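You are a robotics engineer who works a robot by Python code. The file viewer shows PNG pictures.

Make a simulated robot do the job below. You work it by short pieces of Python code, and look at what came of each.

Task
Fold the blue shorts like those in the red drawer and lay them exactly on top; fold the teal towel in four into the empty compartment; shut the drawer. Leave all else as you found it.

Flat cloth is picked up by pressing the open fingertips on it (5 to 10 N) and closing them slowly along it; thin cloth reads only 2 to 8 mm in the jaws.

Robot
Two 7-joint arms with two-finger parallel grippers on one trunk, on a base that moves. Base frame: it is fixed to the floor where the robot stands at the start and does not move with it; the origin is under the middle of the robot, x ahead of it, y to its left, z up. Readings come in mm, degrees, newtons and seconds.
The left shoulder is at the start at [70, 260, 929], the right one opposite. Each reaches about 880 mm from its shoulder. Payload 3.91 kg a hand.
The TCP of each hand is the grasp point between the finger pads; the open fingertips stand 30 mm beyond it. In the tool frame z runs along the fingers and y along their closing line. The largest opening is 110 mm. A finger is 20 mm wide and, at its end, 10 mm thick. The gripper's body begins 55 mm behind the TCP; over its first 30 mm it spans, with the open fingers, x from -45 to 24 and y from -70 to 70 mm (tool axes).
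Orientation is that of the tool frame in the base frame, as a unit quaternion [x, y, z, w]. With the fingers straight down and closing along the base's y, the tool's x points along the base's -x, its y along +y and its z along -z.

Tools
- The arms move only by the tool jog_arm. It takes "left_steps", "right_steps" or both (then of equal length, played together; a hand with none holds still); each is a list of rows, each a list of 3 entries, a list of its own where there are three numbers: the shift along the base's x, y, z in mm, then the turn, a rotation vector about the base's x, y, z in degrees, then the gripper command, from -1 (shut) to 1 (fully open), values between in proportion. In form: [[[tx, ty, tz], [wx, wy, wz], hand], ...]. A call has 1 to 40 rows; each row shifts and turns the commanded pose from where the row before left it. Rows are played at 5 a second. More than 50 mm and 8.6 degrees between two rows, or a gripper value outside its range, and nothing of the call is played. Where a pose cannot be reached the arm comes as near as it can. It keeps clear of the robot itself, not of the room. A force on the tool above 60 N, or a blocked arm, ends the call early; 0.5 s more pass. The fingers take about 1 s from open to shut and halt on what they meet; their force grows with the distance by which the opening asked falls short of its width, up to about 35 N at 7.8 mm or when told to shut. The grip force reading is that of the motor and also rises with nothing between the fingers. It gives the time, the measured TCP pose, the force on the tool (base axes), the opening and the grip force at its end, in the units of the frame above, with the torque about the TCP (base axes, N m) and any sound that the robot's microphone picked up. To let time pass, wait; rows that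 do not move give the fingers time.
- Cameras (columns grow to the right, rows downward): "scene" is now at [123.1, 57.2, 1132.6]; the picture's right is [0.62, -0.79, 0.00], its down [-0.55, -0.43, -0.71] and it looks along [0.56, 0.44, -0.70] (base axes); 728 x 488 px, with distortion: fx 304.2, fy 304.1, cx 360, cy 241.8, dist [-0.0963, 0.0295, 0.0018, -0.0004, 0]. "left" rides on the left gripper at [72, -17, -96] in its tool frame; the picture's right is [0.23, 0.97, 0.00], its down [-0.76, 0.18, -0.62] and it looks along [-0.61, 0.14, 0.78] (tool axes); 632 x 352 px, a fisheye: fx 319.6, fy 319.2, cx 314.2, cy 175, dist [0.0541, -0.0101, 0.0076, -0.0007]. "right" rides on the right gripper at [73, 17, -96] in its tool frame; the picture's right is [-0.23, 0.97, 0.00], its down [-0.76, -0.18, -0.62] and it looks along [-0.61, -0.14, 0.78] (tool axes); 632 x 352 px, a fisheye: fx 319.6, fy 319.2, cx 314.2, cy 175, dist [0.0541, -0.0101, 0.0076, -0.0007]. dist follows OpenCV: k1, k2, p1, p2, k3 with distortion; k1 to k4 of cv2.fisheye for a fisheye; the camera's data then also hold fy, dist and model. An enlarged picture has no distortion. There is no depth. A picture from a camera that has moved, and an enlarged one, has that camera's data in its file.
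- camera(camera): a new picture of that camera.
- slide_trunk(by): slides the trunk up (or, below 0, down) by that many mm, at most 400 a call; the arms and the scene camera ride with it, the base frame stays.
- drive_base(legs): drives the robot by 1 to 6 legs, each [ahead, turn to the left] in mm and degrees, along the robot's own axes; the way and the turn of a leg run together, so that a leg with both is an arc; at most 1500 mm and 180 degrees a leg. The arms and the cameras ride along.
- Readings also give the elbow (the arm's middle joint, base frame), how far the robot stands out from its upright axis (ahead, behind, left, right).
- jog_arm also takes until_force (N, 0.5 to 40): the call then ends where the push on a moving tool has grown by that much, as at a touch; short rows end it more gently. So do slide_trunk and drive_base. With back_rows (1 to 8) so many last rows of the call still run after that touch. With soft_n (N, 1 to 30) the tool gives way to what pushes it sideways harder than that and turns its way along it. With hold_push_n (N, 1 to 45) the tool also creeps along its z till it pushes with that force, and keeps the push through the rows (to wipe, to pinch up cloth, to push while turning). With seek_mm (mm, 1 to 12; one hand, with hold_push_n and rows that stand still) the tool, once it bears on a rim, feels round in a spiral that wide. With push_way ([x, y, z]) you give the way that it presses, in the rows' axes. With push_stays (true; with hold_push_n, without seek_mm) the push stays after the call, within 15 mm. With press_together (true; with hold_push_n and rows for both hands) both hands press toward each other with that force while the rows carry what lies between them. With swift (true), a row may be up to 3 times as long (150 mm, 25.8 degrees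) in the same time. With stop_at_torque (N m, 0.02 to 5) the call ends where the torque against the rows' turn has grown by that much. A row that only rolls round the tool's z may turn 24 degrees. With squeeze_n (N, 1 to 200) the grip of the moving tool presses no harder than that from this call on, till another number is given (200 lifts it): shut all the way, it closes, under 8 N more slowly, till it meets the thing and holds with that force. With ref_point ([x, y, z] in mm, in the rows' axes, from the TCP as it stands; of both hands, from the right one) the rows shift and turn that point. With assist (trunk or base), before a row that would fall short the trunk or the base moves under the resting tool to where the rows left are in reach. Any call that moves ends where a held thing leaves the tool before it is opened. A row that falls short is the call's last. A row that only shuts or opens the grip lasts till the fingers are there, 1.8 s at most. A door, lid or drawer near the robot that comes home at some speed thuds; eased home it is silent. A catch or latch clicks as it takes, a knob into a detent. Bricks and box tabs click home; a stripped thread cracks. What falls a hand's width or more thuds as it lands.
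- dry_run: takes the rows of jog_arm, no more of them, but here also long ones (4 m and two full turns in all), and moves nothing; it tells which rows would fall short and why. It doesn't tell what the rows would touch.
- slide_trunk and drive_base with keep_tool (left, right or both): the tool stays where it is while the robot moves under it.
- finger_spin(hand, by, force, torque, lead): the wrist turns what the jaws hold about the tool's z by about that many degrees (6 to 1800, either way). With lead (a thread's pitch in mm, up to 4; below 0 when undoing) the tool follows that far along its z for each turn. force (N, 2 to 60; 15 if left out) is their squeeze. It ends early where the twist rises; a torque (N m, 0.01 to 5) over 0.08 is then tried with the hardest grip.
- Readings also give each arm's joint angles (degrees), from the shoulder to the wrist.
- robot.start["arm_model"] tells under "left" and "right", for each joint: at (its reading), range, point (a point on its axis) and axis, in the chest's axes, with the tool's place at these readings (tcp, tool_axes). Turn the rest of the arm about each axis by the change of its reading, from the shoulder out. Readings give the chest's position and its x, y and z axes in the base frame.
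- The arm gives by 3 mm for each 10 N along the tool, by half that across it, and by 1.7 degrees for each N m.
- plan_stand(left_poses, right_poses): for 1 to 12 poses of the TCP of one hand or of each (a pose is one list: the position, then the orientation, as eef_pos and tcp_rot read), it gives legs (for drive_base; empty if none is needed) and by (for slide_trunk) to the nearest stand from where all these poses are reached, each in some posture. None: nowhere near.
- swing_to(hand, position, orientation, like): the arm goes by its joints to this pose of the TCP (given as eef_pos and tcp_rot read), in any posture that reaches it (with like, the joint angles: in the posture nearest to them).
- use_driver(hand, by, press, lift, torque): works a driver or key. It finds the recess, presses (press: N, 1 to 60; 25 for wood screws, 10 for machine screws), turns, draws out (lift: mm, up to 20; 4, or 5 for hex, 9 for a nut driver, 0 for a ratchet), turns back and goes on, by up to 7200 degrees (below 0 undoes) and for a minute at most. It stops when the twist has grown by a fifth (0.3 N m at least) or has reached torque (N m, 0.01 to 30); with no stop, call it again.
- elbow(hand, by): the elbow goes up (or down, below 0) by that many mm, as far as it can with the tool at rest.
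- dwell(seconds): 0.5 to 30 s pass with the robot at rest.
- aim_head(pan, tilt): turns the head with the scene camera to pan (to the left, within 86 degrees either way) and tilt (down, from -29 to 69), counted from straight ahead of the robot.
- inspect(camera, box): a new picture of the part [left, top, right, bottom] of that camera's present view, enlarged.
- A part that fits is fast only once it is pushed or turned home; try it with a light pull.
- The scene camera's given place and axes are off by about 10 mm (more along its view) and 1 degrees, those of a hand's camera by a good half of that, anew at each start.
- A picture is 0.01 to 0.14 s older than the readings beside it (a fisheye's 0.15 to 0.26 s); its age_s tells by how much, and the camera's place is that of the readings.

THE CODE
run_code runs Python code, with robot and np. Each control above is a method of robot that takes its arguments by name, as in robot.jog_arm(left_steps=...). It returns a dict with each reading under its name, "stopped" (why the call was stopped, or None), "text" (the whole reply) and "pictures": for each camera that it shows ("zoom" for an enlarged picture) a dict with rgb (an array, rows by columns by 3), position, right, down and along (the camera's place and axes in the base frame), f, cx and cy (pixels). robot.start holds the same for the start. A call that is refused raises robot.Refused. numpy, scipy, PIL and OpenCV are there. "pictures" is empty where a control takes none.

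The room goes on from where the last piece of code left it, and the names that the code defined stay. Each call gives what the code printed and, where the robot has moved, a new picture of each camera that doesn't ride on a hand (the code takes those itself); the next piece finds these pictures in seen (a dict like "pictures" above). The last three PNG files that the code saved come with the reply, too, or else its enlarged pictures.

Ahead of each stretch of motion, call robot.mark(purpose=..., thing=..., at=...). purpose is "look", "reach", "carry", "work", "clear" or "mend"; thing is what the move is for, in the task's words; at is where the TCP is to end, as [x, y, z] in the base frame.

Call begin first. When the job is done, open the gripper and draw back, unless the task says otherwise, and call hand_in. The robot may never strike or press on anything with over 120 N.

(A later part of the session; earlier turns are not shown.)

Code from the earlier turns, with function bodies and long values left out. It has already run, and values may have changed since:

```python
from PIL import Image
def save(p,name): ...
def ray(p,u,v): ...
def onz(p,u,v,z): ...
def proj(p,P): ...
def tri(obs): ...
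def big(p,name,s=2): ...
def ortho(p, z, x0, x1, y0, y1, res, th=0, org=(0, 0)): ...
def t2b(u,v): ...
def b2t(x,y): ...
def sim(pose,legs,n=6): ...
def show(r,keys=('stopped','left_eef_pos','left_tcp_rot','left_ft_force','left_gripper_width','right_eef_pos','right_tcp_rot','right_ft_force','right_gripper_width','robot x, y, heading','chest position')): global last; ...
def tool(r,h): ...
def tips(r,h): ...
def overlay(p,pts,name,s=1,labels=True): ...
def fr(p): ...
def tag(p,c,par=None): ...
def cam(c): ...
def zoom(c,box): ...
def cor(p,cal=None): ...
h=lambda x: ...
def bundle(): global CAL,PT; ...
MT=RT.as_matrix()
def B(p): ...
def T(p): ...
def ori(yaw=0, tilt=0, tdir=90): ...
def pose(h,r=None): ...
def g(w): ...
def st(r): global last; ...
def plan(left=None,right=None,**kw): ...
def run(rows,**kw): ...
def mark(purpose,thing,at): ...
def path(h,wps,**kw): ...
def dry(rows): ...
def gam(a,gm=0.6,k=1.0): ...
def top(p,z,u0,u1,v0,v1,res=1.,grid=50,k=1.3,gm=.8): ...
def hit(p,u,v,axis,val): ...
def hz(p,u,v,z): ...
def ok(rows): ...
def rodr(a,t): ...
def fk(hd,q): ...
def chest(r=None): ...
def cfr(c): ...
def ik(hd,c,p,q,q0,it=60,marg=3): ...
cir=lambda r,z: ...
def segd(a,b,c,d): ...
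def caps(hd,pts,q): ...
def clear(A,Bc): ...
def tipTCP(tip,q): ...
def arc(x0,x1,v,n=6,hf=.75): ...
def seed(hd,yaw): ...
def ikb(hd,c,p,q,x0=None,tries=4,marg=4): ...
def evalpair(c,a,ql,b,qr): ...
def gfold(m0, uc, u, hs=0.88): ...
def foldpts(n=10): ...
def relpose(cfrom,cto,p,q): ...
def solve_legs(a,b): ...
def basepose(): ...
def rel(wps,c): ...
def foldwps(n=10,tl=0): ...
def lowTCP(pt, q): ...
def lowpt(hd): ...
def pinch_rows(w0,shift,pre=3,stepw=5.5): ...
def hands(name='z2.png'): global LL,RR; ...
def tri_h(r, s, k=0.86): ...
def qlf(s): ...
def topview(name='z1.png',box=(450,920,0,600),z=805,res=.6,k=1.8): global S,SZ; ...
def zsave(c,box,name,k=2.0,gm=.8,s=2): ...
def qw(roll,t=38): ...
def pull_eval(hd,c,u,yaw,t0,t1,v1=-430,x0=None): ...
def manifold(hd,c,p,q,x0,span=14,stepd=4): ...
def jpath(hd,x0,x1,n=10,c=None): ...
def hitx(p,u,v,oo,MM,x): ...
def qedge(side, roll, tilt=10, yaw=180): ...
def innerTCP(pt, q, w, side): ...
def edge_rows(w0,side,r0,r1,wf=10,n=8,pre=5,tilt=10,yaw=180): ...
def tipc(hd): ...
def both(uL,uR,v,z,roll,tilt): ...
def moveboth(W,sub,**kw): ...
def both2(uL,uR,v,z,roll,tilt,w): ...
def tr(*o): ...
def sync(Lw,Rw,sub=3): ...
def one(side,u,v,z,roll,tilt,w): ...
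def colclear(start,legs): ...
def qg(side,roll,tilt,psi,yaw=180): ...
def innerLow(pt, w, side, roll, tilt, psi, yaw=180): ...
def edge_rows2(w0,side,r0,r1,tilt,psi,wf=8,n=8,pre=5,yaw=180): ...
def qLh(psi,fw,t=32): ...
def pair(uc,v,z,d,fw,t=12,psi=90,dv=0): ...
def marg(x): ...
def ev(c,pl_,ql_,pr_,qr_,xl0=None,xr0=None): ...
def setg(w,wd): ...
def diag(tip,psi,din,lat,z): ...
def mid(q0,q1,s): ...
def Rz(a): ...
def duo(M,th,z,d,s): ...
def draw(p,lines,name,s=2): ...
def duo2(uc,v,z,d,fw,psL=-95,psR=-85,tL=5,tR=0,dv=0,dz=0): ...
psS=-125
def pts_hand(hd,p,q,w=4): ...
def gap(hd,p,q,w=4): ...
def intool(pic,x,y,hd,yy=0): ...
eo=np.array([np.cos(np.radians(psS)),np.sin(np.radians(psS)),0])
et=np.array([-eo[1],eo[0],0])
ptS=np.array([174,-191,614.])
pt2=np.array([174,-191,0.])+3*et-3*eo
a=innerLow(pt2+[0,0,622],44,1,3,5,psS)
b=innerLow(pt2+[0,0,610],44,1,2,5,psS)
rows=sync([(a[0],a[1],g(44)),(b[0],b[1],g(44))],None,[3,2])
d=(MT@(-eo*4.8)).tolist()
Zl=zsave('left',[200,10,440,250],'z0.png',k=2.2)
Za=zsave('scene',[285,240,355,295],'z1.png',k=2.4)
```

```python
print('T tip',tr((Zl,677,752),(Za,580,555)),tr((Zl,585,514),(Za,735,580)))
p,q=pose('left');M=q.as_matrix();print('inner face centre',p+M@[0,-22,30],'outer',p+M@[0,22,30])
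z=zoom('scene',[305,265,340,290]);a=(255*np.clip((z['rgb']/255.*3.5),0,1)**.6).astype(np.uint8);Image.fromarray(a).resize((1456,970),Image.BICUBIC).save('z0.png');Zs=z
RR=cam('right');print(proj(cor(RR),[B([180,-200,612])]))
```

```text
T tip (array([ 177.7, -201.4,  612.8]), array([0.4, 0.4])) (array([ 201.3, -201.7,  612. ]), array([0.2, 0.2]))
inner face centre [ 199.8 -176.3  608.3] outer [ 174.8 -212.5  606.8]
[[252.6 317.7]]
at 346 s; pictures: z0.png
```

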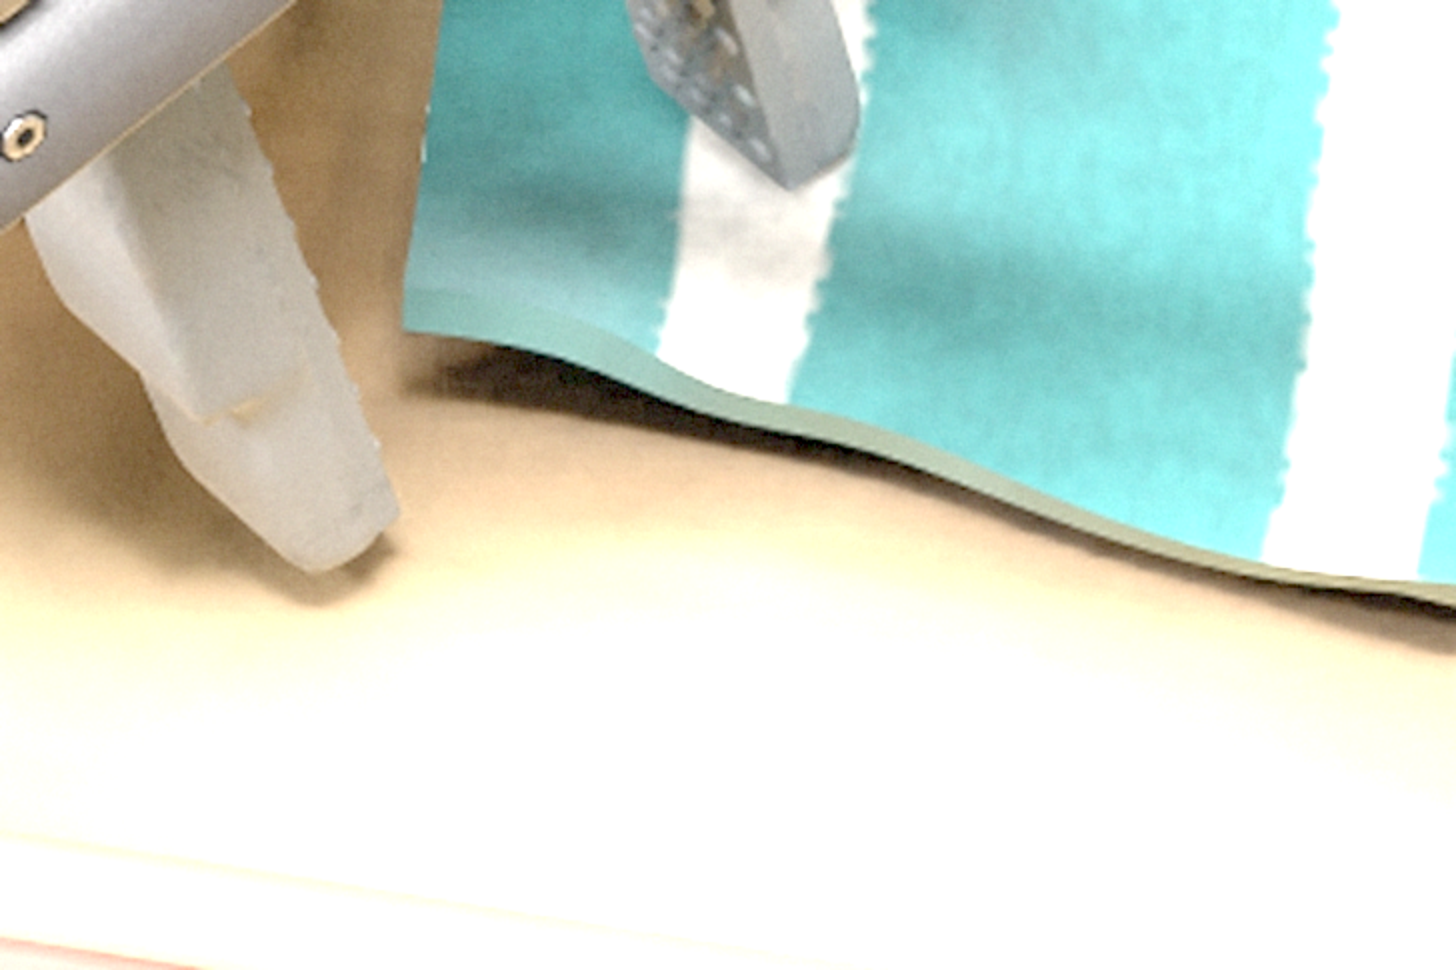

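```python
pt3=np.array([199.8,-176.3,0])-10*et-3*et-5*eo   # inner low corner, centred on the tip
a=innerLow(pt3+[0,0,616],52,1,10,5,psS)
print(gap('left',*a,52), a[0]+a[1].as_matrix()@[0,26,30])
p,q=pose('left')
rows=sync([(p+[0,0,4],q,g(46)),(a[0],a[1],g(52))],None,[1,2])
r=run(rows);print(lowpt('left'))
Zl=zsave('left',[200,10,440,250],'z0.png',k=2.2);Za=zsave('scene',[285,240,355,295],'z1.png',k=2.4)
```

```text
('leftwall', 27) [ 170.7 -212.5  607.8]
t 347.0 stopped None base [ 383.6 -730.1] 88.8 chest z 1081.1
  left [ 181.2 -194.3  640.6] z [0.17, 0.09, -0.98] y [-0.56, -0.81, -0.17] F [-0.1 -0.1 -0.9] w 51.6 gf 0.0 J [87, 29, -125, 93, -42, -6, -151]
  right [ 393.3 -200.6  654.4] z [-0.0, 0.14, -0.99] y [0.5, -0.86, -0.12] F [-0.1  0.3  0.1] w 3.8 gf 34.9 J [86, -6, -121, 76, -58, -5, 53]
   ["left joints allow a turn about the tool's z of: [30.0, -340.0]", 'stops so far: 1, the hardest at 76 N']
[ 178.  -185.7  610.3]
at 347 s; pictures: scene, z0.png, z1.png
```

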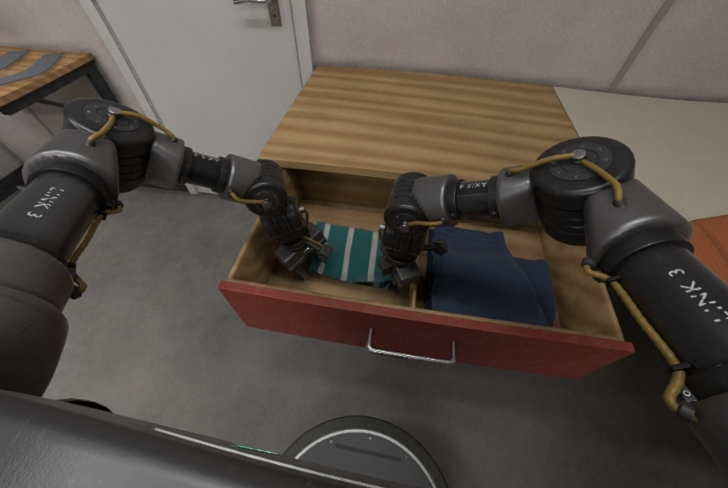

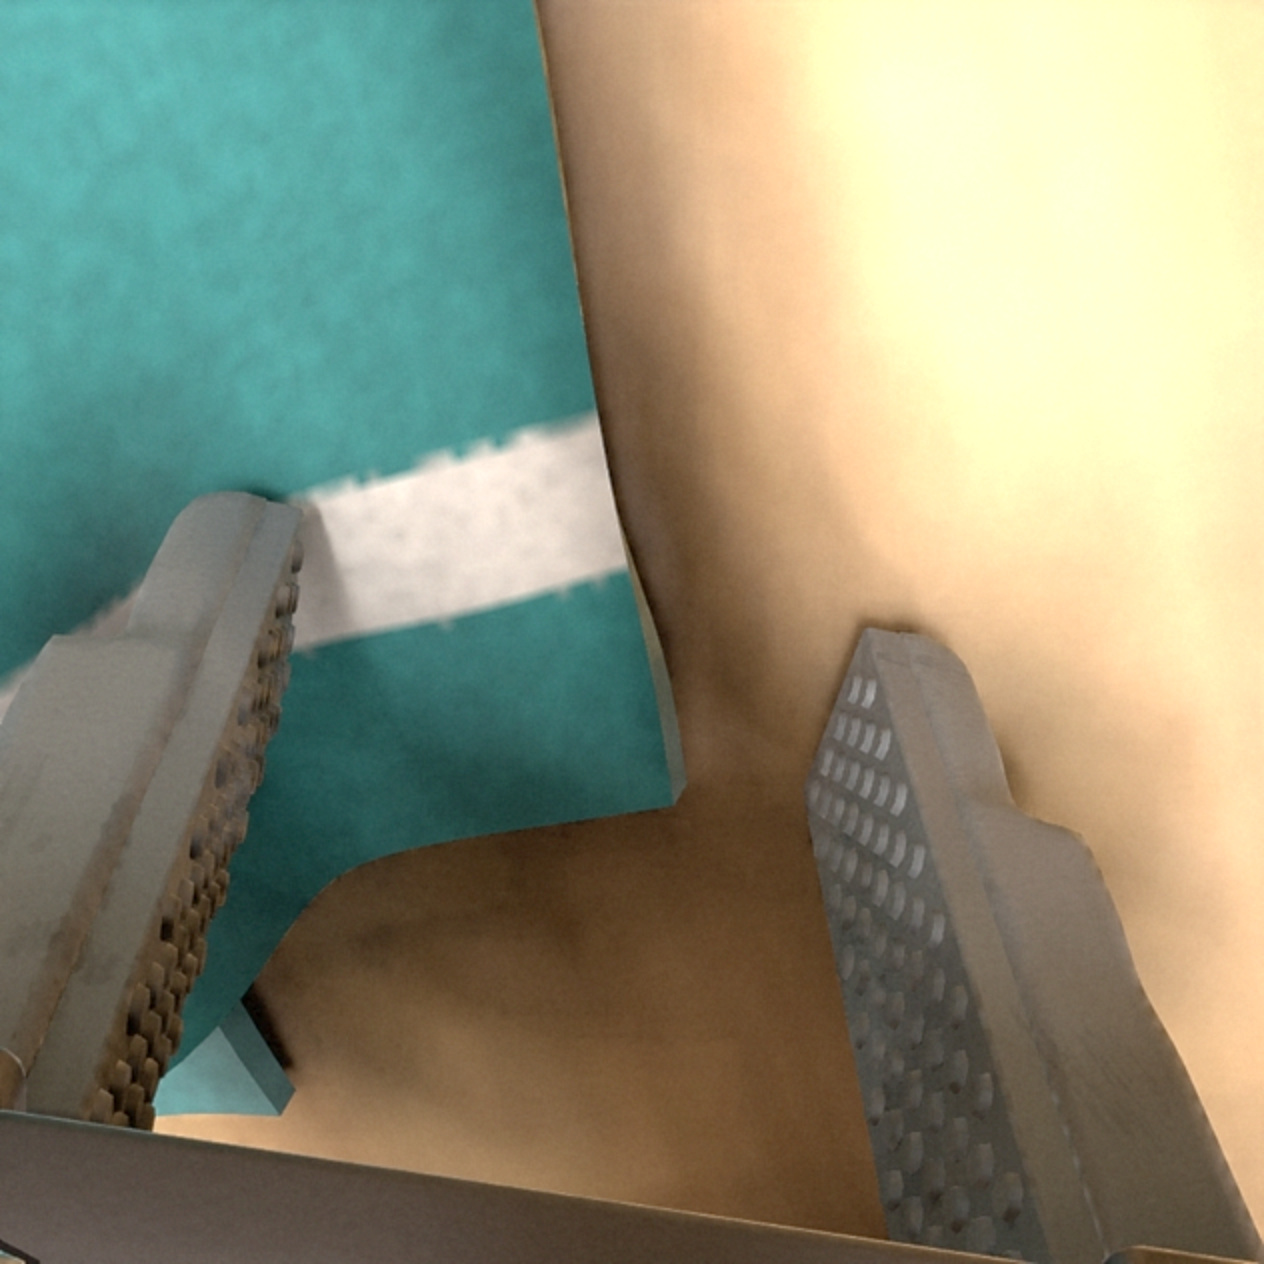

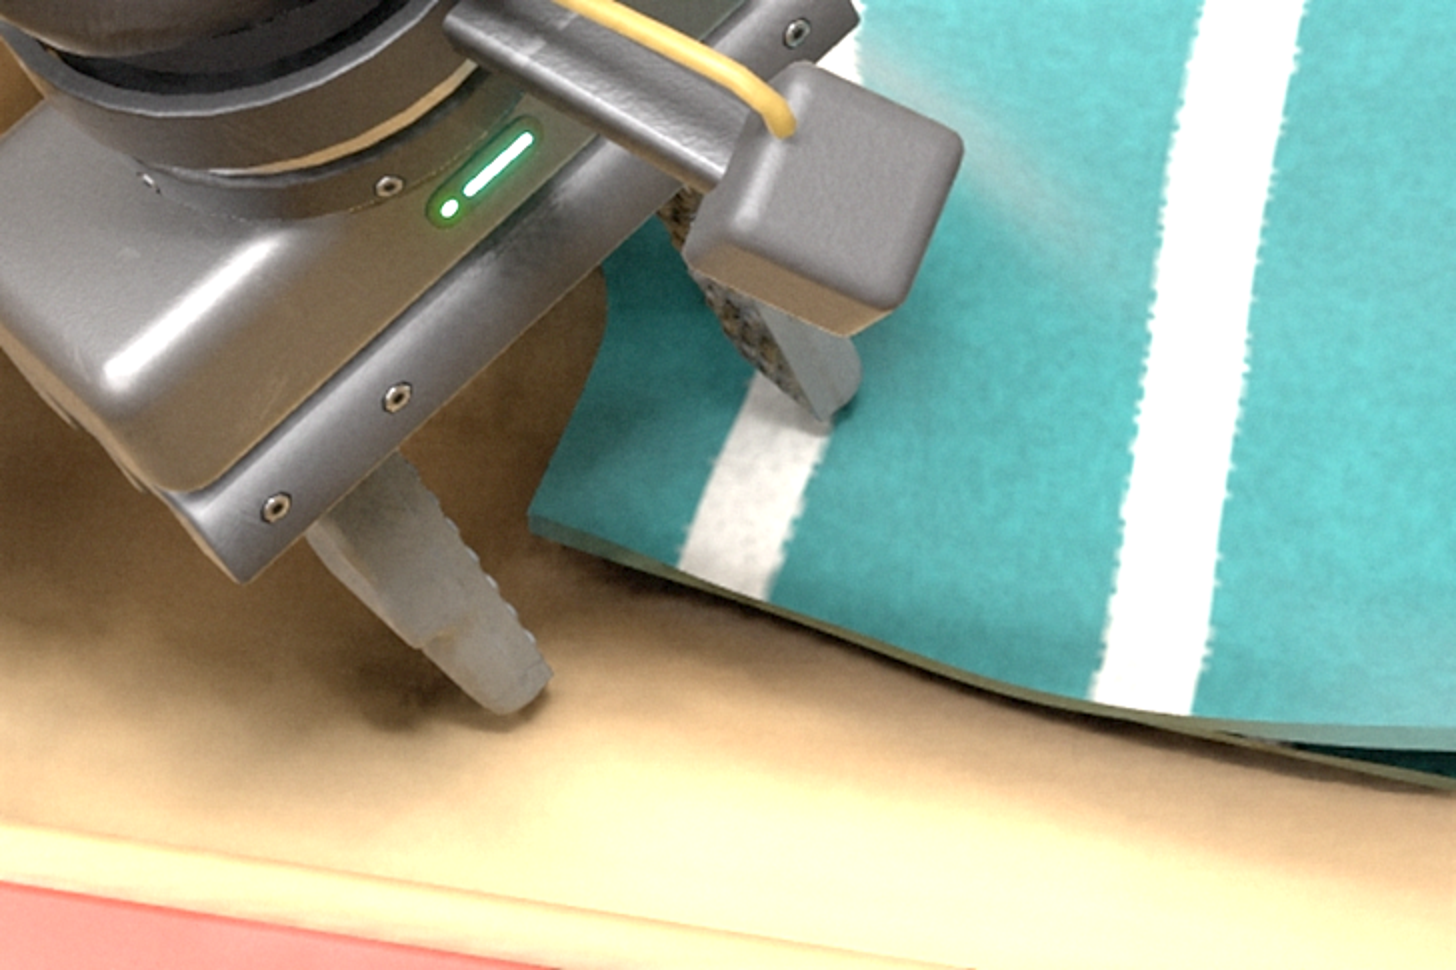

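```python
X,e=tr((Zl,675,805),(Za,528,514));print(X,e,tr((Zl,627,569),(Za,680,566)),tr((Zl,597,412),(Za,768,600)))
p,q=pose('left');M=q.as_matrix();ic=p+M@[0,-26,30];oc=p+M@[0,26,30];print(ic,oc,'tip rel inner: out',(X-ic)@eo,'lat',(X-ic)@et)
```

```text
[ 168.9 -195.6  612. ] [0.3 0.3] (array([ 192.5, -199.5,  610.3]), array([0.2, 0.2])) (array([ 206.2, -201.7,  608.2]), array([0.3, 0.3]))
[ 200.8 -170.4  615.6] [ 171.5 -212.5  606.7] tip rel inner: out 38.9543160635884 lat -11.66796628393903
at 347 s; pictures: none, as the robot has not moved
```

```python
pt4=pt3-8*et
Lw=[]
for w_,r_,z_ in((52,10,616),(42,11,615),(34,12.5,614.5),(27,14,614),(20,15.5,613.5)):
    a=innerLow(pt4+[0,0,z_],w_,1,r_,5,psS);Lw.append((a[0],a[1],g(w_)));print(gap('left',*a,w_),np.round(a[0]+a[1].as_matrix()@[0,w_/2,30],1))
rows=sync(Lw,None,[1]*5);rows['left_steps'].append([[0,0,0],[0,0,0],g(20)])
r=run(rows)
Zl=zsave('left',[200,10,440,250],'z0.png',k=2.2);Za=zsave('scene',[285,240,355,295],'z1.png',k=2.4)
```

```text
('leftwall', 20) [ 164.2 -207.9  607.8]
('leftwall', 22) [ 169.9 -199.8  607.8]
('leftwall', 22) [ 174.5 -193.2  608. ]
('leftwall', 22) [ 178.5 -187.5  608.3]
('leftwall', 23) [ 182.4 -181.9  609. ]
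t 348.3 stopped None base [ 383.6 -730.1] 88.8 chest z 1081.1
  left [ 181.1 -178.8  640.2] z [0.23, 0.17, -0.96] y [-0.55, -0.79, -0.27] F [-0.3 -0.2 -0.6] w 18.6 gf 0.1 J [85, 31, -124, 93, -37, -8, -155]
  right [ 393.1 -200.7  654.4] z [-0.0, 0.14, -0.99] y [0.5, -0.86, -0.12] F [-0.1  0.3  0.1] w 3.8 gf 35.0 J [86, -6, -121, 76, -58, -5, 53]
   ["left joints allow a turn about the tool's z of: [20.0, -350.0]", 'stops so far: 1, the hardest at 76 N']
at 348 s; pictures: scene, z0.png, z1.png
```

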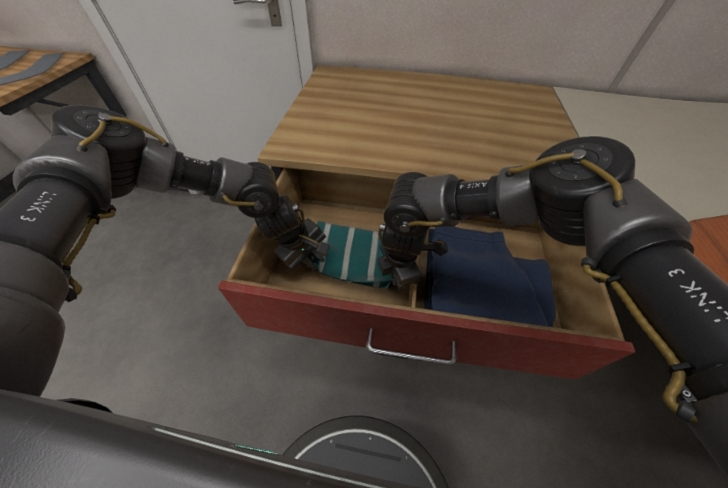

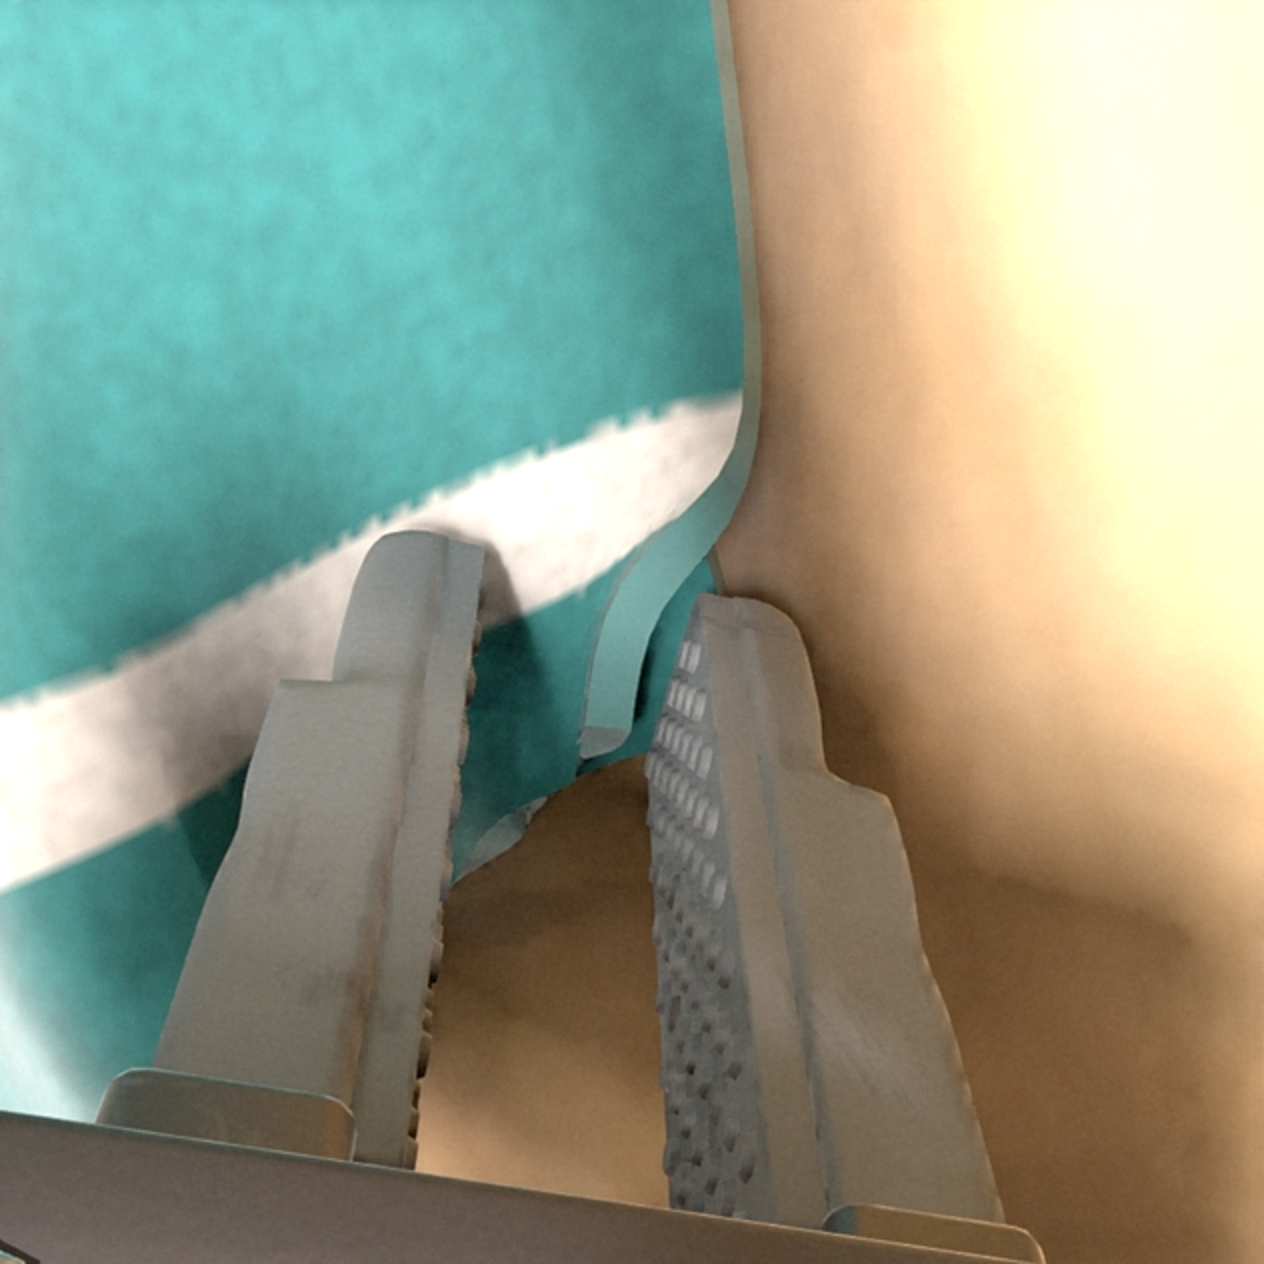

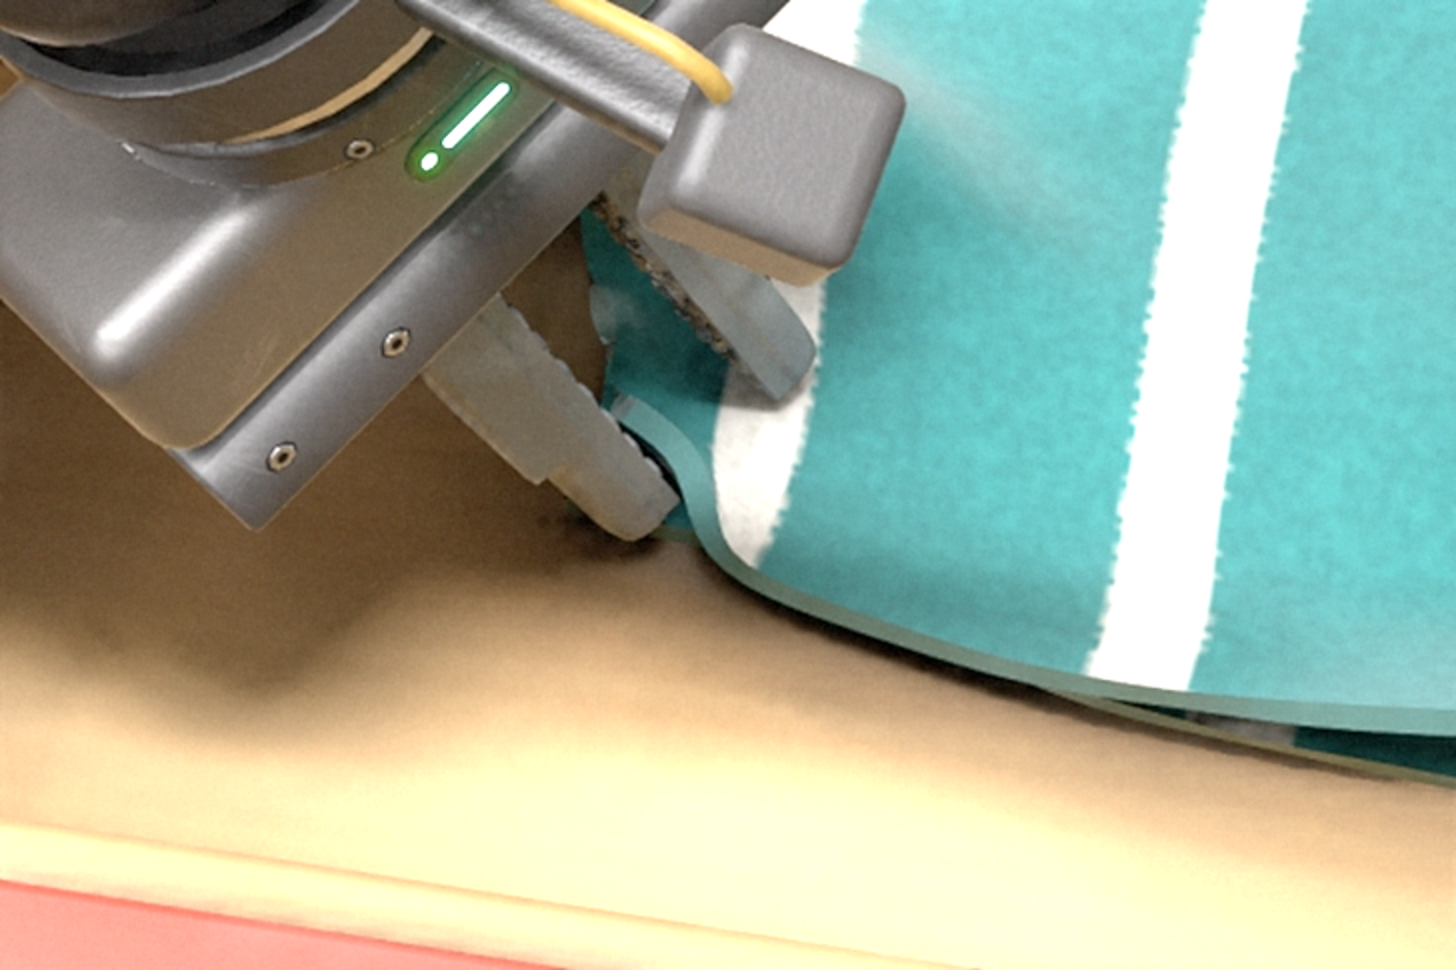

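```python
import inspect as _i
hands()
```

```text
at 348 s; pictures: z2.png
```

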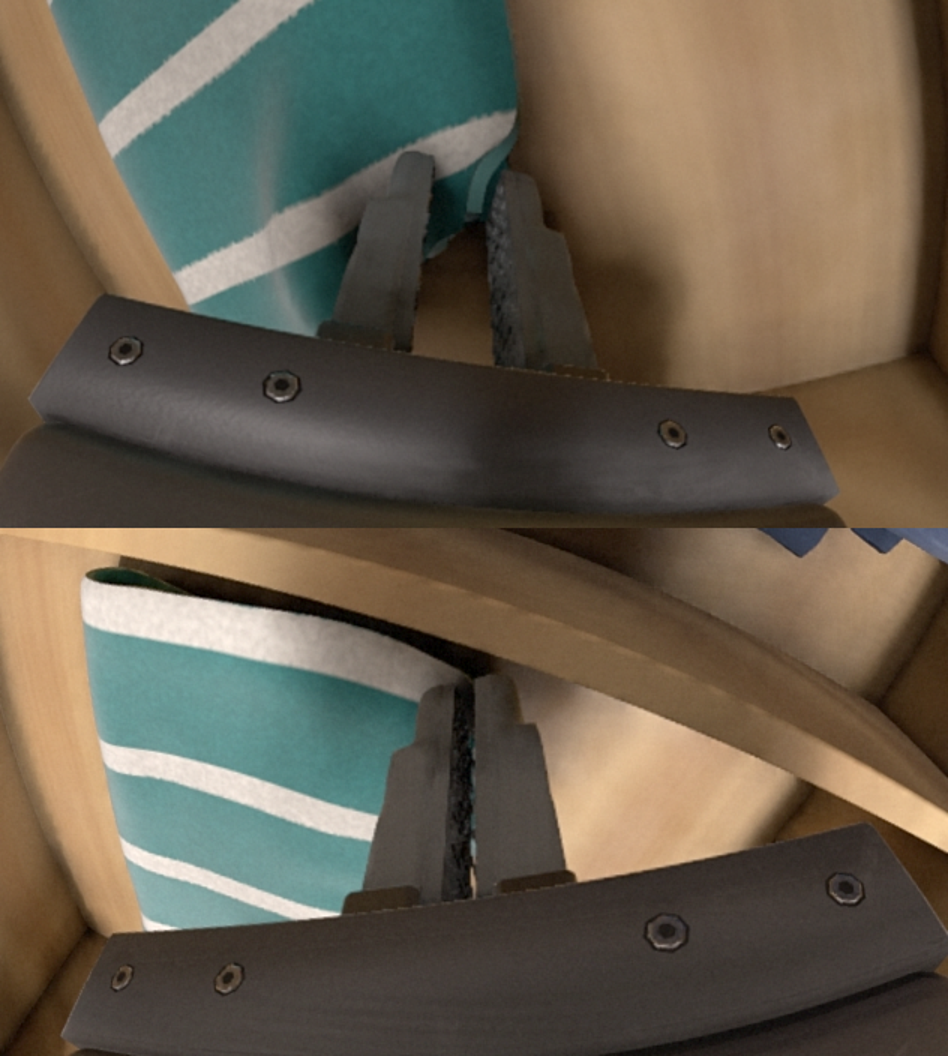

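```python
ZL=zsave('left',[240,60,400,220],'z1.png',k=2.0)
topview('z2.png',box=(60,460,-340,20),z=608,res=.4)
S=cam('scene')
c=proj(cor(S),[B([178,-185,612])])[0];print(c)
ZS=zsave('scene',[c[0]-50,c[1]-40,c[0]+50,c[1]+30],'z3.png',k=2.0)
print(ZL['rgb'].shape,ZS['rgb'].shape)
st(last)
print(pt4,eo,et,psS)
```

```text
[313.1 266.3]
(632, 632, 3) (485, 728, 3)
t 348.3 stopped None base [ 383.6 -730.1] 88.8 chest z 1081.1
  left [ 181.1 -178.8  640.2] z [0.23, 0.17, -0.96] y [-0.55, -0.79, -0.27] F [-0.3 -0.2 -0.6] w 18.6 gf 0.1 J [85, 31, -124, 93, -37, -8, -155]
  right [ 393.1 -200.7  654.4] z [-0.0, 0.14, -0.99] y [0.5, -0.86, -0.12] F [-0.1  0.3  0.1] w 3.8 gf 35.0 J [86, -6, -121, 76, -58, -5, 53]
   ["left joints allow a turn about the tool's z of: [20.0, -350.0]", 'stops so far: 1, the hardest at 76 N']
[ 185.5 -160.2    0. ] [-0.6 -0.8  0. ] [ 0.8 -0.6  0. ] -125
at 348 s; pictures: z1.png, z2.png, z3.png
```

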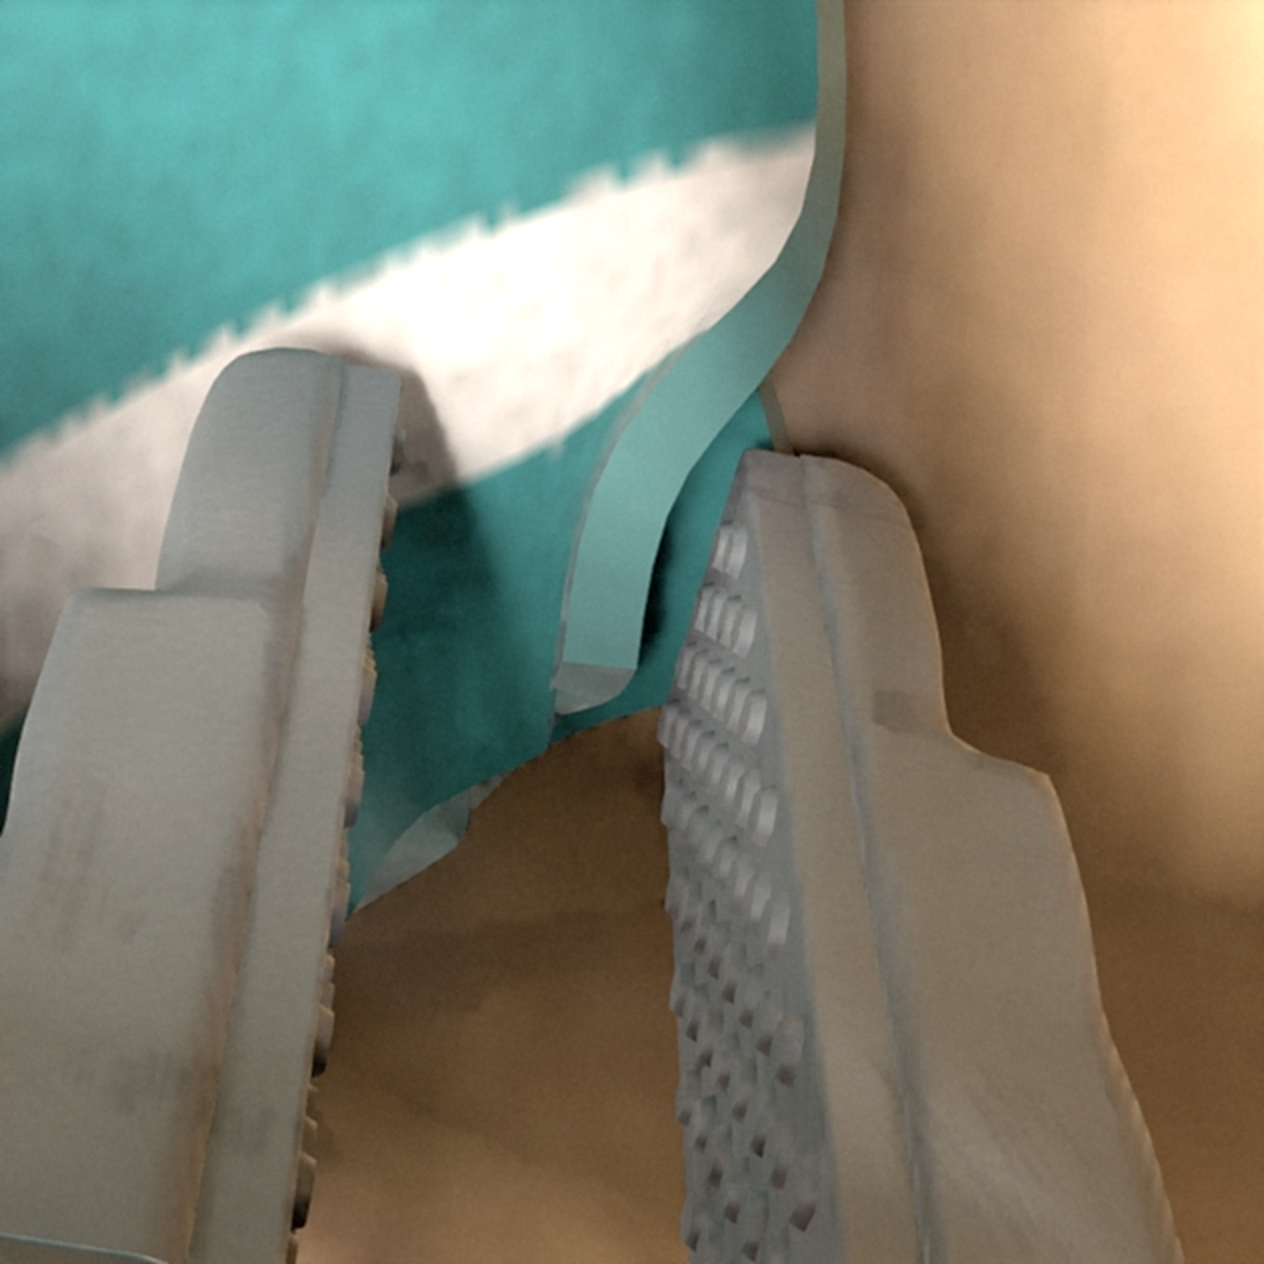

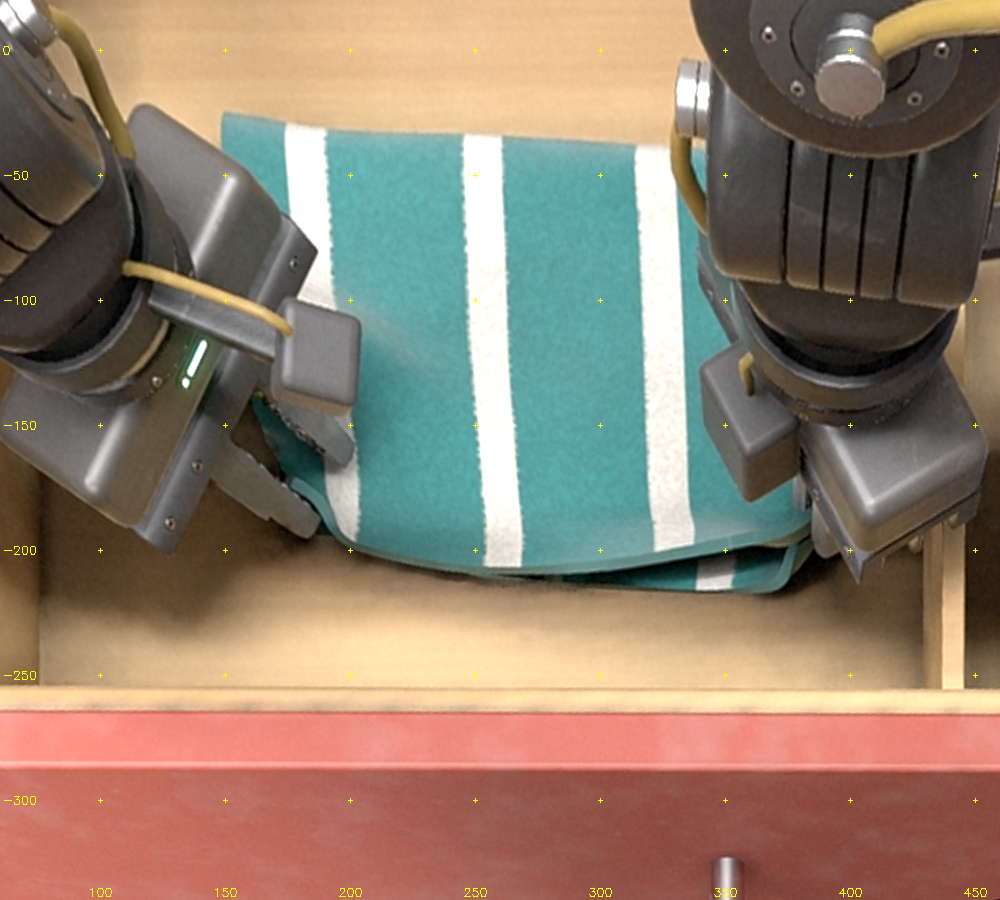

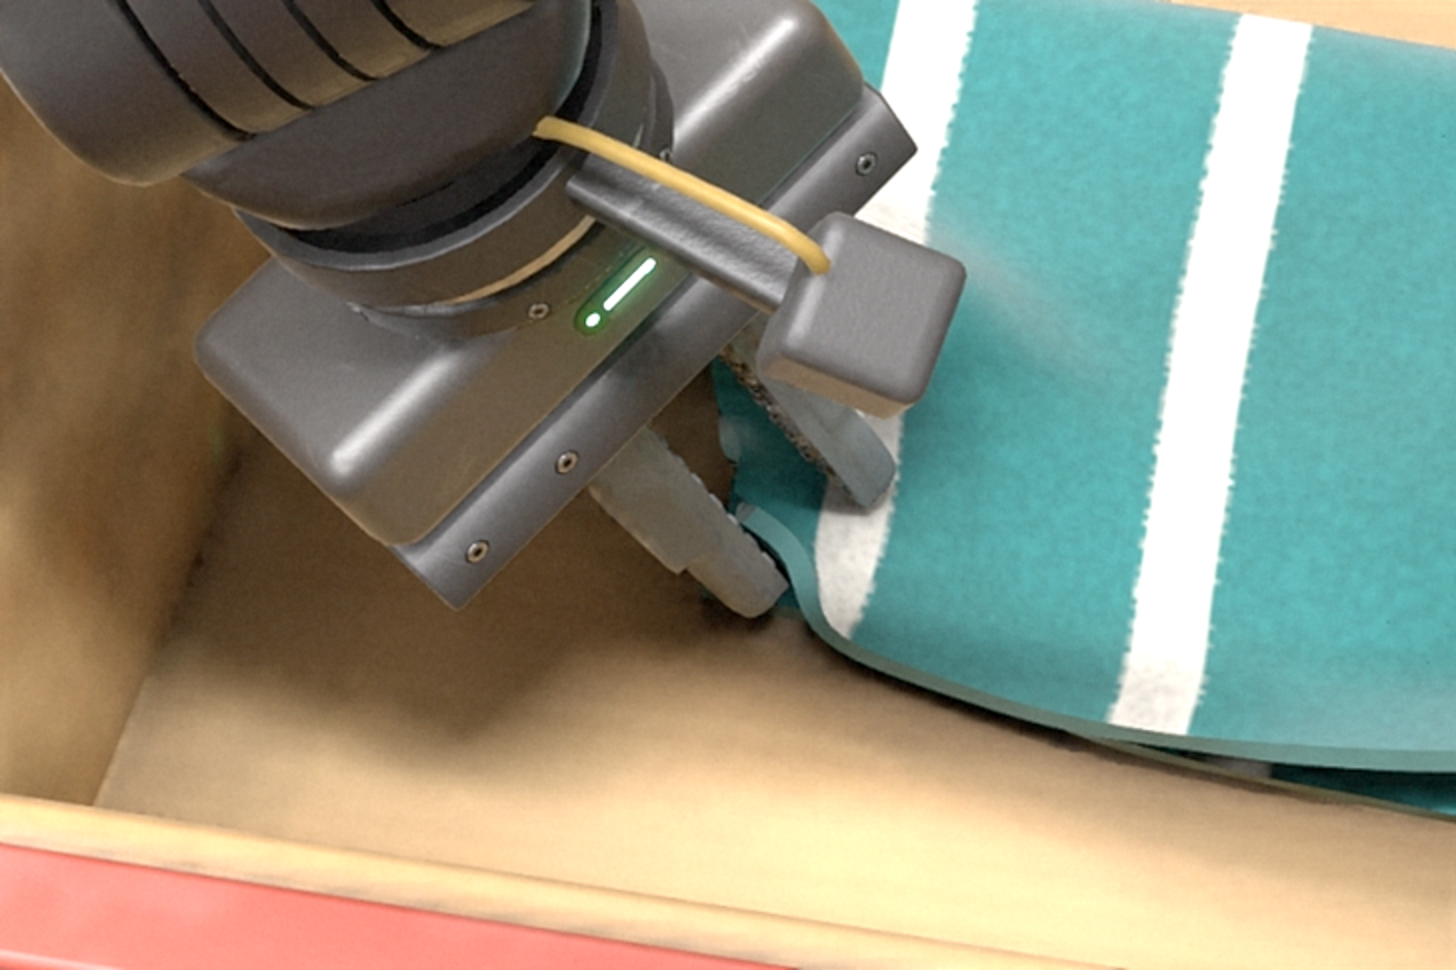

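```python
print('A sliver',hz(ZS,350,298,605),' A edge right',hz(ZS,395,303,605))
print('B tip',tr((ZL,590,690),(ZS,745,512)))
print('Bm held edge L',hz(ZL,385,200,605),hz(ZL,392,225,605),' Bm left edge',hz(ZL,330,353,605),hz(ZL,280,370,605))
print('T left-edge pt',tr((ZL,425,845),(ZS,728,438)))
print('stripe at held edge',tr((ZL,790,265),(ZS,815,600)),tr((ZL,818,125),(ZS,848,640)))
print(cor(S)['position'],T(cor(S)['position']))
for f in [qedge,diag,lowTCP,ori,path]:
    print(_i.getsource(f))
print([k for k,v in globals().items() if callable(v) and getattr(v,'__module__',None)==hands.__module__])
```

```text
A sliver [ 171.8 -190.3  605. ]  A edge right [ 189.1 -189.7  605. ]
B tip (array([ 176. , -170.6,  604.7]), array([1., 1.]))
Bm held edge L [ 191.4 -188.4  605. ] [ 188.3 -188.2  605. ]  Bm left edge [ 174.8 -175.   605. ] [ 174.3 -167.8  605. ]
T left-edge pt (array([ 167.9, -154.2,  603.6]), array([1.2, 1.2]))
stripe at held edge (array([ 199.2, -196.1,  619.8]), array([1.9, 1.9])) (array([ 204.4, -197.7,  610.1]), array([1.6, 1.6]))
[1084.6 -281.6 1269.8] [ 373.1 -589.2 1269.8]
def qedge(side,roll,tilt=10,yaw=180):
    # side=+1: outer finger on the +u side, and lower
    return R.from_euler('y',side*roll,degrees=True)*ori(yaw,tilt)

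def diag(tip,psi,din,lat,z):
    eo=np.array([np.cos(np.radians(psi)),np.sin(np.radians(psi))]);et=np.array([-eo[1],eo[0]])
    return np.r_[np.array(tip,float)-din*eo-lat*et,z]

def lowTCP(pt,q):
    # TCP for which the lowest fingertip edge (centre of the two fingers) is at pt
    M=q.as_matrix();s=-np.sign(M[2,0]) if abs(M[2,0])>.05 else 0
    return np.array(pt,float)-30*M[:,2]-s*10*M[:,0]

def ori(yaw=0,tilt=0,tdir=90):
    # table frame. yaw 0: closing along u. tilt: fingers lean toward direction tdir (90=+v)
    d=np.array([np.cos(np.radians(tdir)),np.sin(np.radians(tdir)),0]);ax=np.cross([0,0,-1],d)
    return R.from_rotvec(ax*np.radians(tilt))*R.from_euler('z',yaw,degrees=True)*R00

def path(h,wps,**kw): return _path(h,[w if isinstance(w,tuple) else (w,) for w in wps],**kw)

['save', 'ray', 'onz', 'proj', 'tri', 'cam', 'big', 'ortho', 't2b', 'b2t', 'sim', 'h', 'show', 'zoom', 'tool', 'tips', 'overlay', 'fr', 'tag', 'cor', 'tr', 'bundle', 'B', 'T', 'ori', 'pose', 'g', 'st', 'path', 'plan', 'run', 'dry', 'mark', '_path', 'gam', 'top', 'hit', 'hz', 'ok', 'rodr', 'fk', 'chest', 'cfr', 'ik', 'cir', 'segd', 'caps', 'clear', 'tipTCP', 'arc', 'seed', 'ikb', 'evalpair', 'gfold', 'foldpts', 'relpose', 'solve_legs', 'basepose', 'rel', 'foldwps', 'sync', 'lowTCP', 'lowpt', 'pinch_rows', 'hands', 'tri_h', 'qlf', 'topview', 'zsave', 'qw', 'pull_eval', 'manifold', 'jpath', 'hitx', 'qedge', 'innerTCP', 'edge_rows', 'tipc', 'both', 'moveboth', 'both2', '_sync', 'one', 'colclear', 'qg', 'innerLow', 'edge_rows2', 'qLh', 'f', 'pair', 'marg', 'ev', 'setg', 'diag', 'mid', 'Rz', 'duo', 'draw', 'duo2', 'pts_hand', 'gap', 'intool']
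at 348 s; pictures: none, as the robot has not moved
```

```python
import linecache
p0,q0=pose('left')
mark('mend','teal towel',p0)
r=run({'left_steps':[[[0,0,-0.3],[0,0,0],g(12)],[[0,0,-0.3],[0,0,0],g(5)],[[0,0,0],[0,0,0],-1]]})
ZL=zsave('left',[240,60,400,220],'z1.png',k=2.0)
S=cam('scene')
c=proj(cor(S),[B([178,-185,612])])[0]
ZS=zsave('scene',[c[0]-40,c[1]-35,c[0]+40,c[1]+25],'z3.png',k=2.0)
print(tipc('left'))
```

```text
t 354.0 stopped None base [ 383.6 -730.1] 88.8 chest z 1081.1
  left [ 181.  -178.6  640.1] z [0.23, 0.17, -0.96] y [-0.55, -0.79, -0.27] F [ 0.1 -0.2 -0.8] w 5.2 gf 5.4 J [85, 31, -124, 93, -37, -8, -155]
  right [ 393.1 -200.7  654.4] z [-0.0, 0.14, -0.99] y [0.5, -0.86, -0.12] F [-0.1  0.3  0.1] w 3.8 gf 35.3 J [86, -6, -121, 76, -58, -5, 53]
   ["left joints allow a turn about the tool's z of: [20.0, -350.0]", 'stops so far: 1, the hardest at 76 N']
[ 187.9 -173.6  611.3]
at 354 s; pictures: scene, z1.png, z3.png
```

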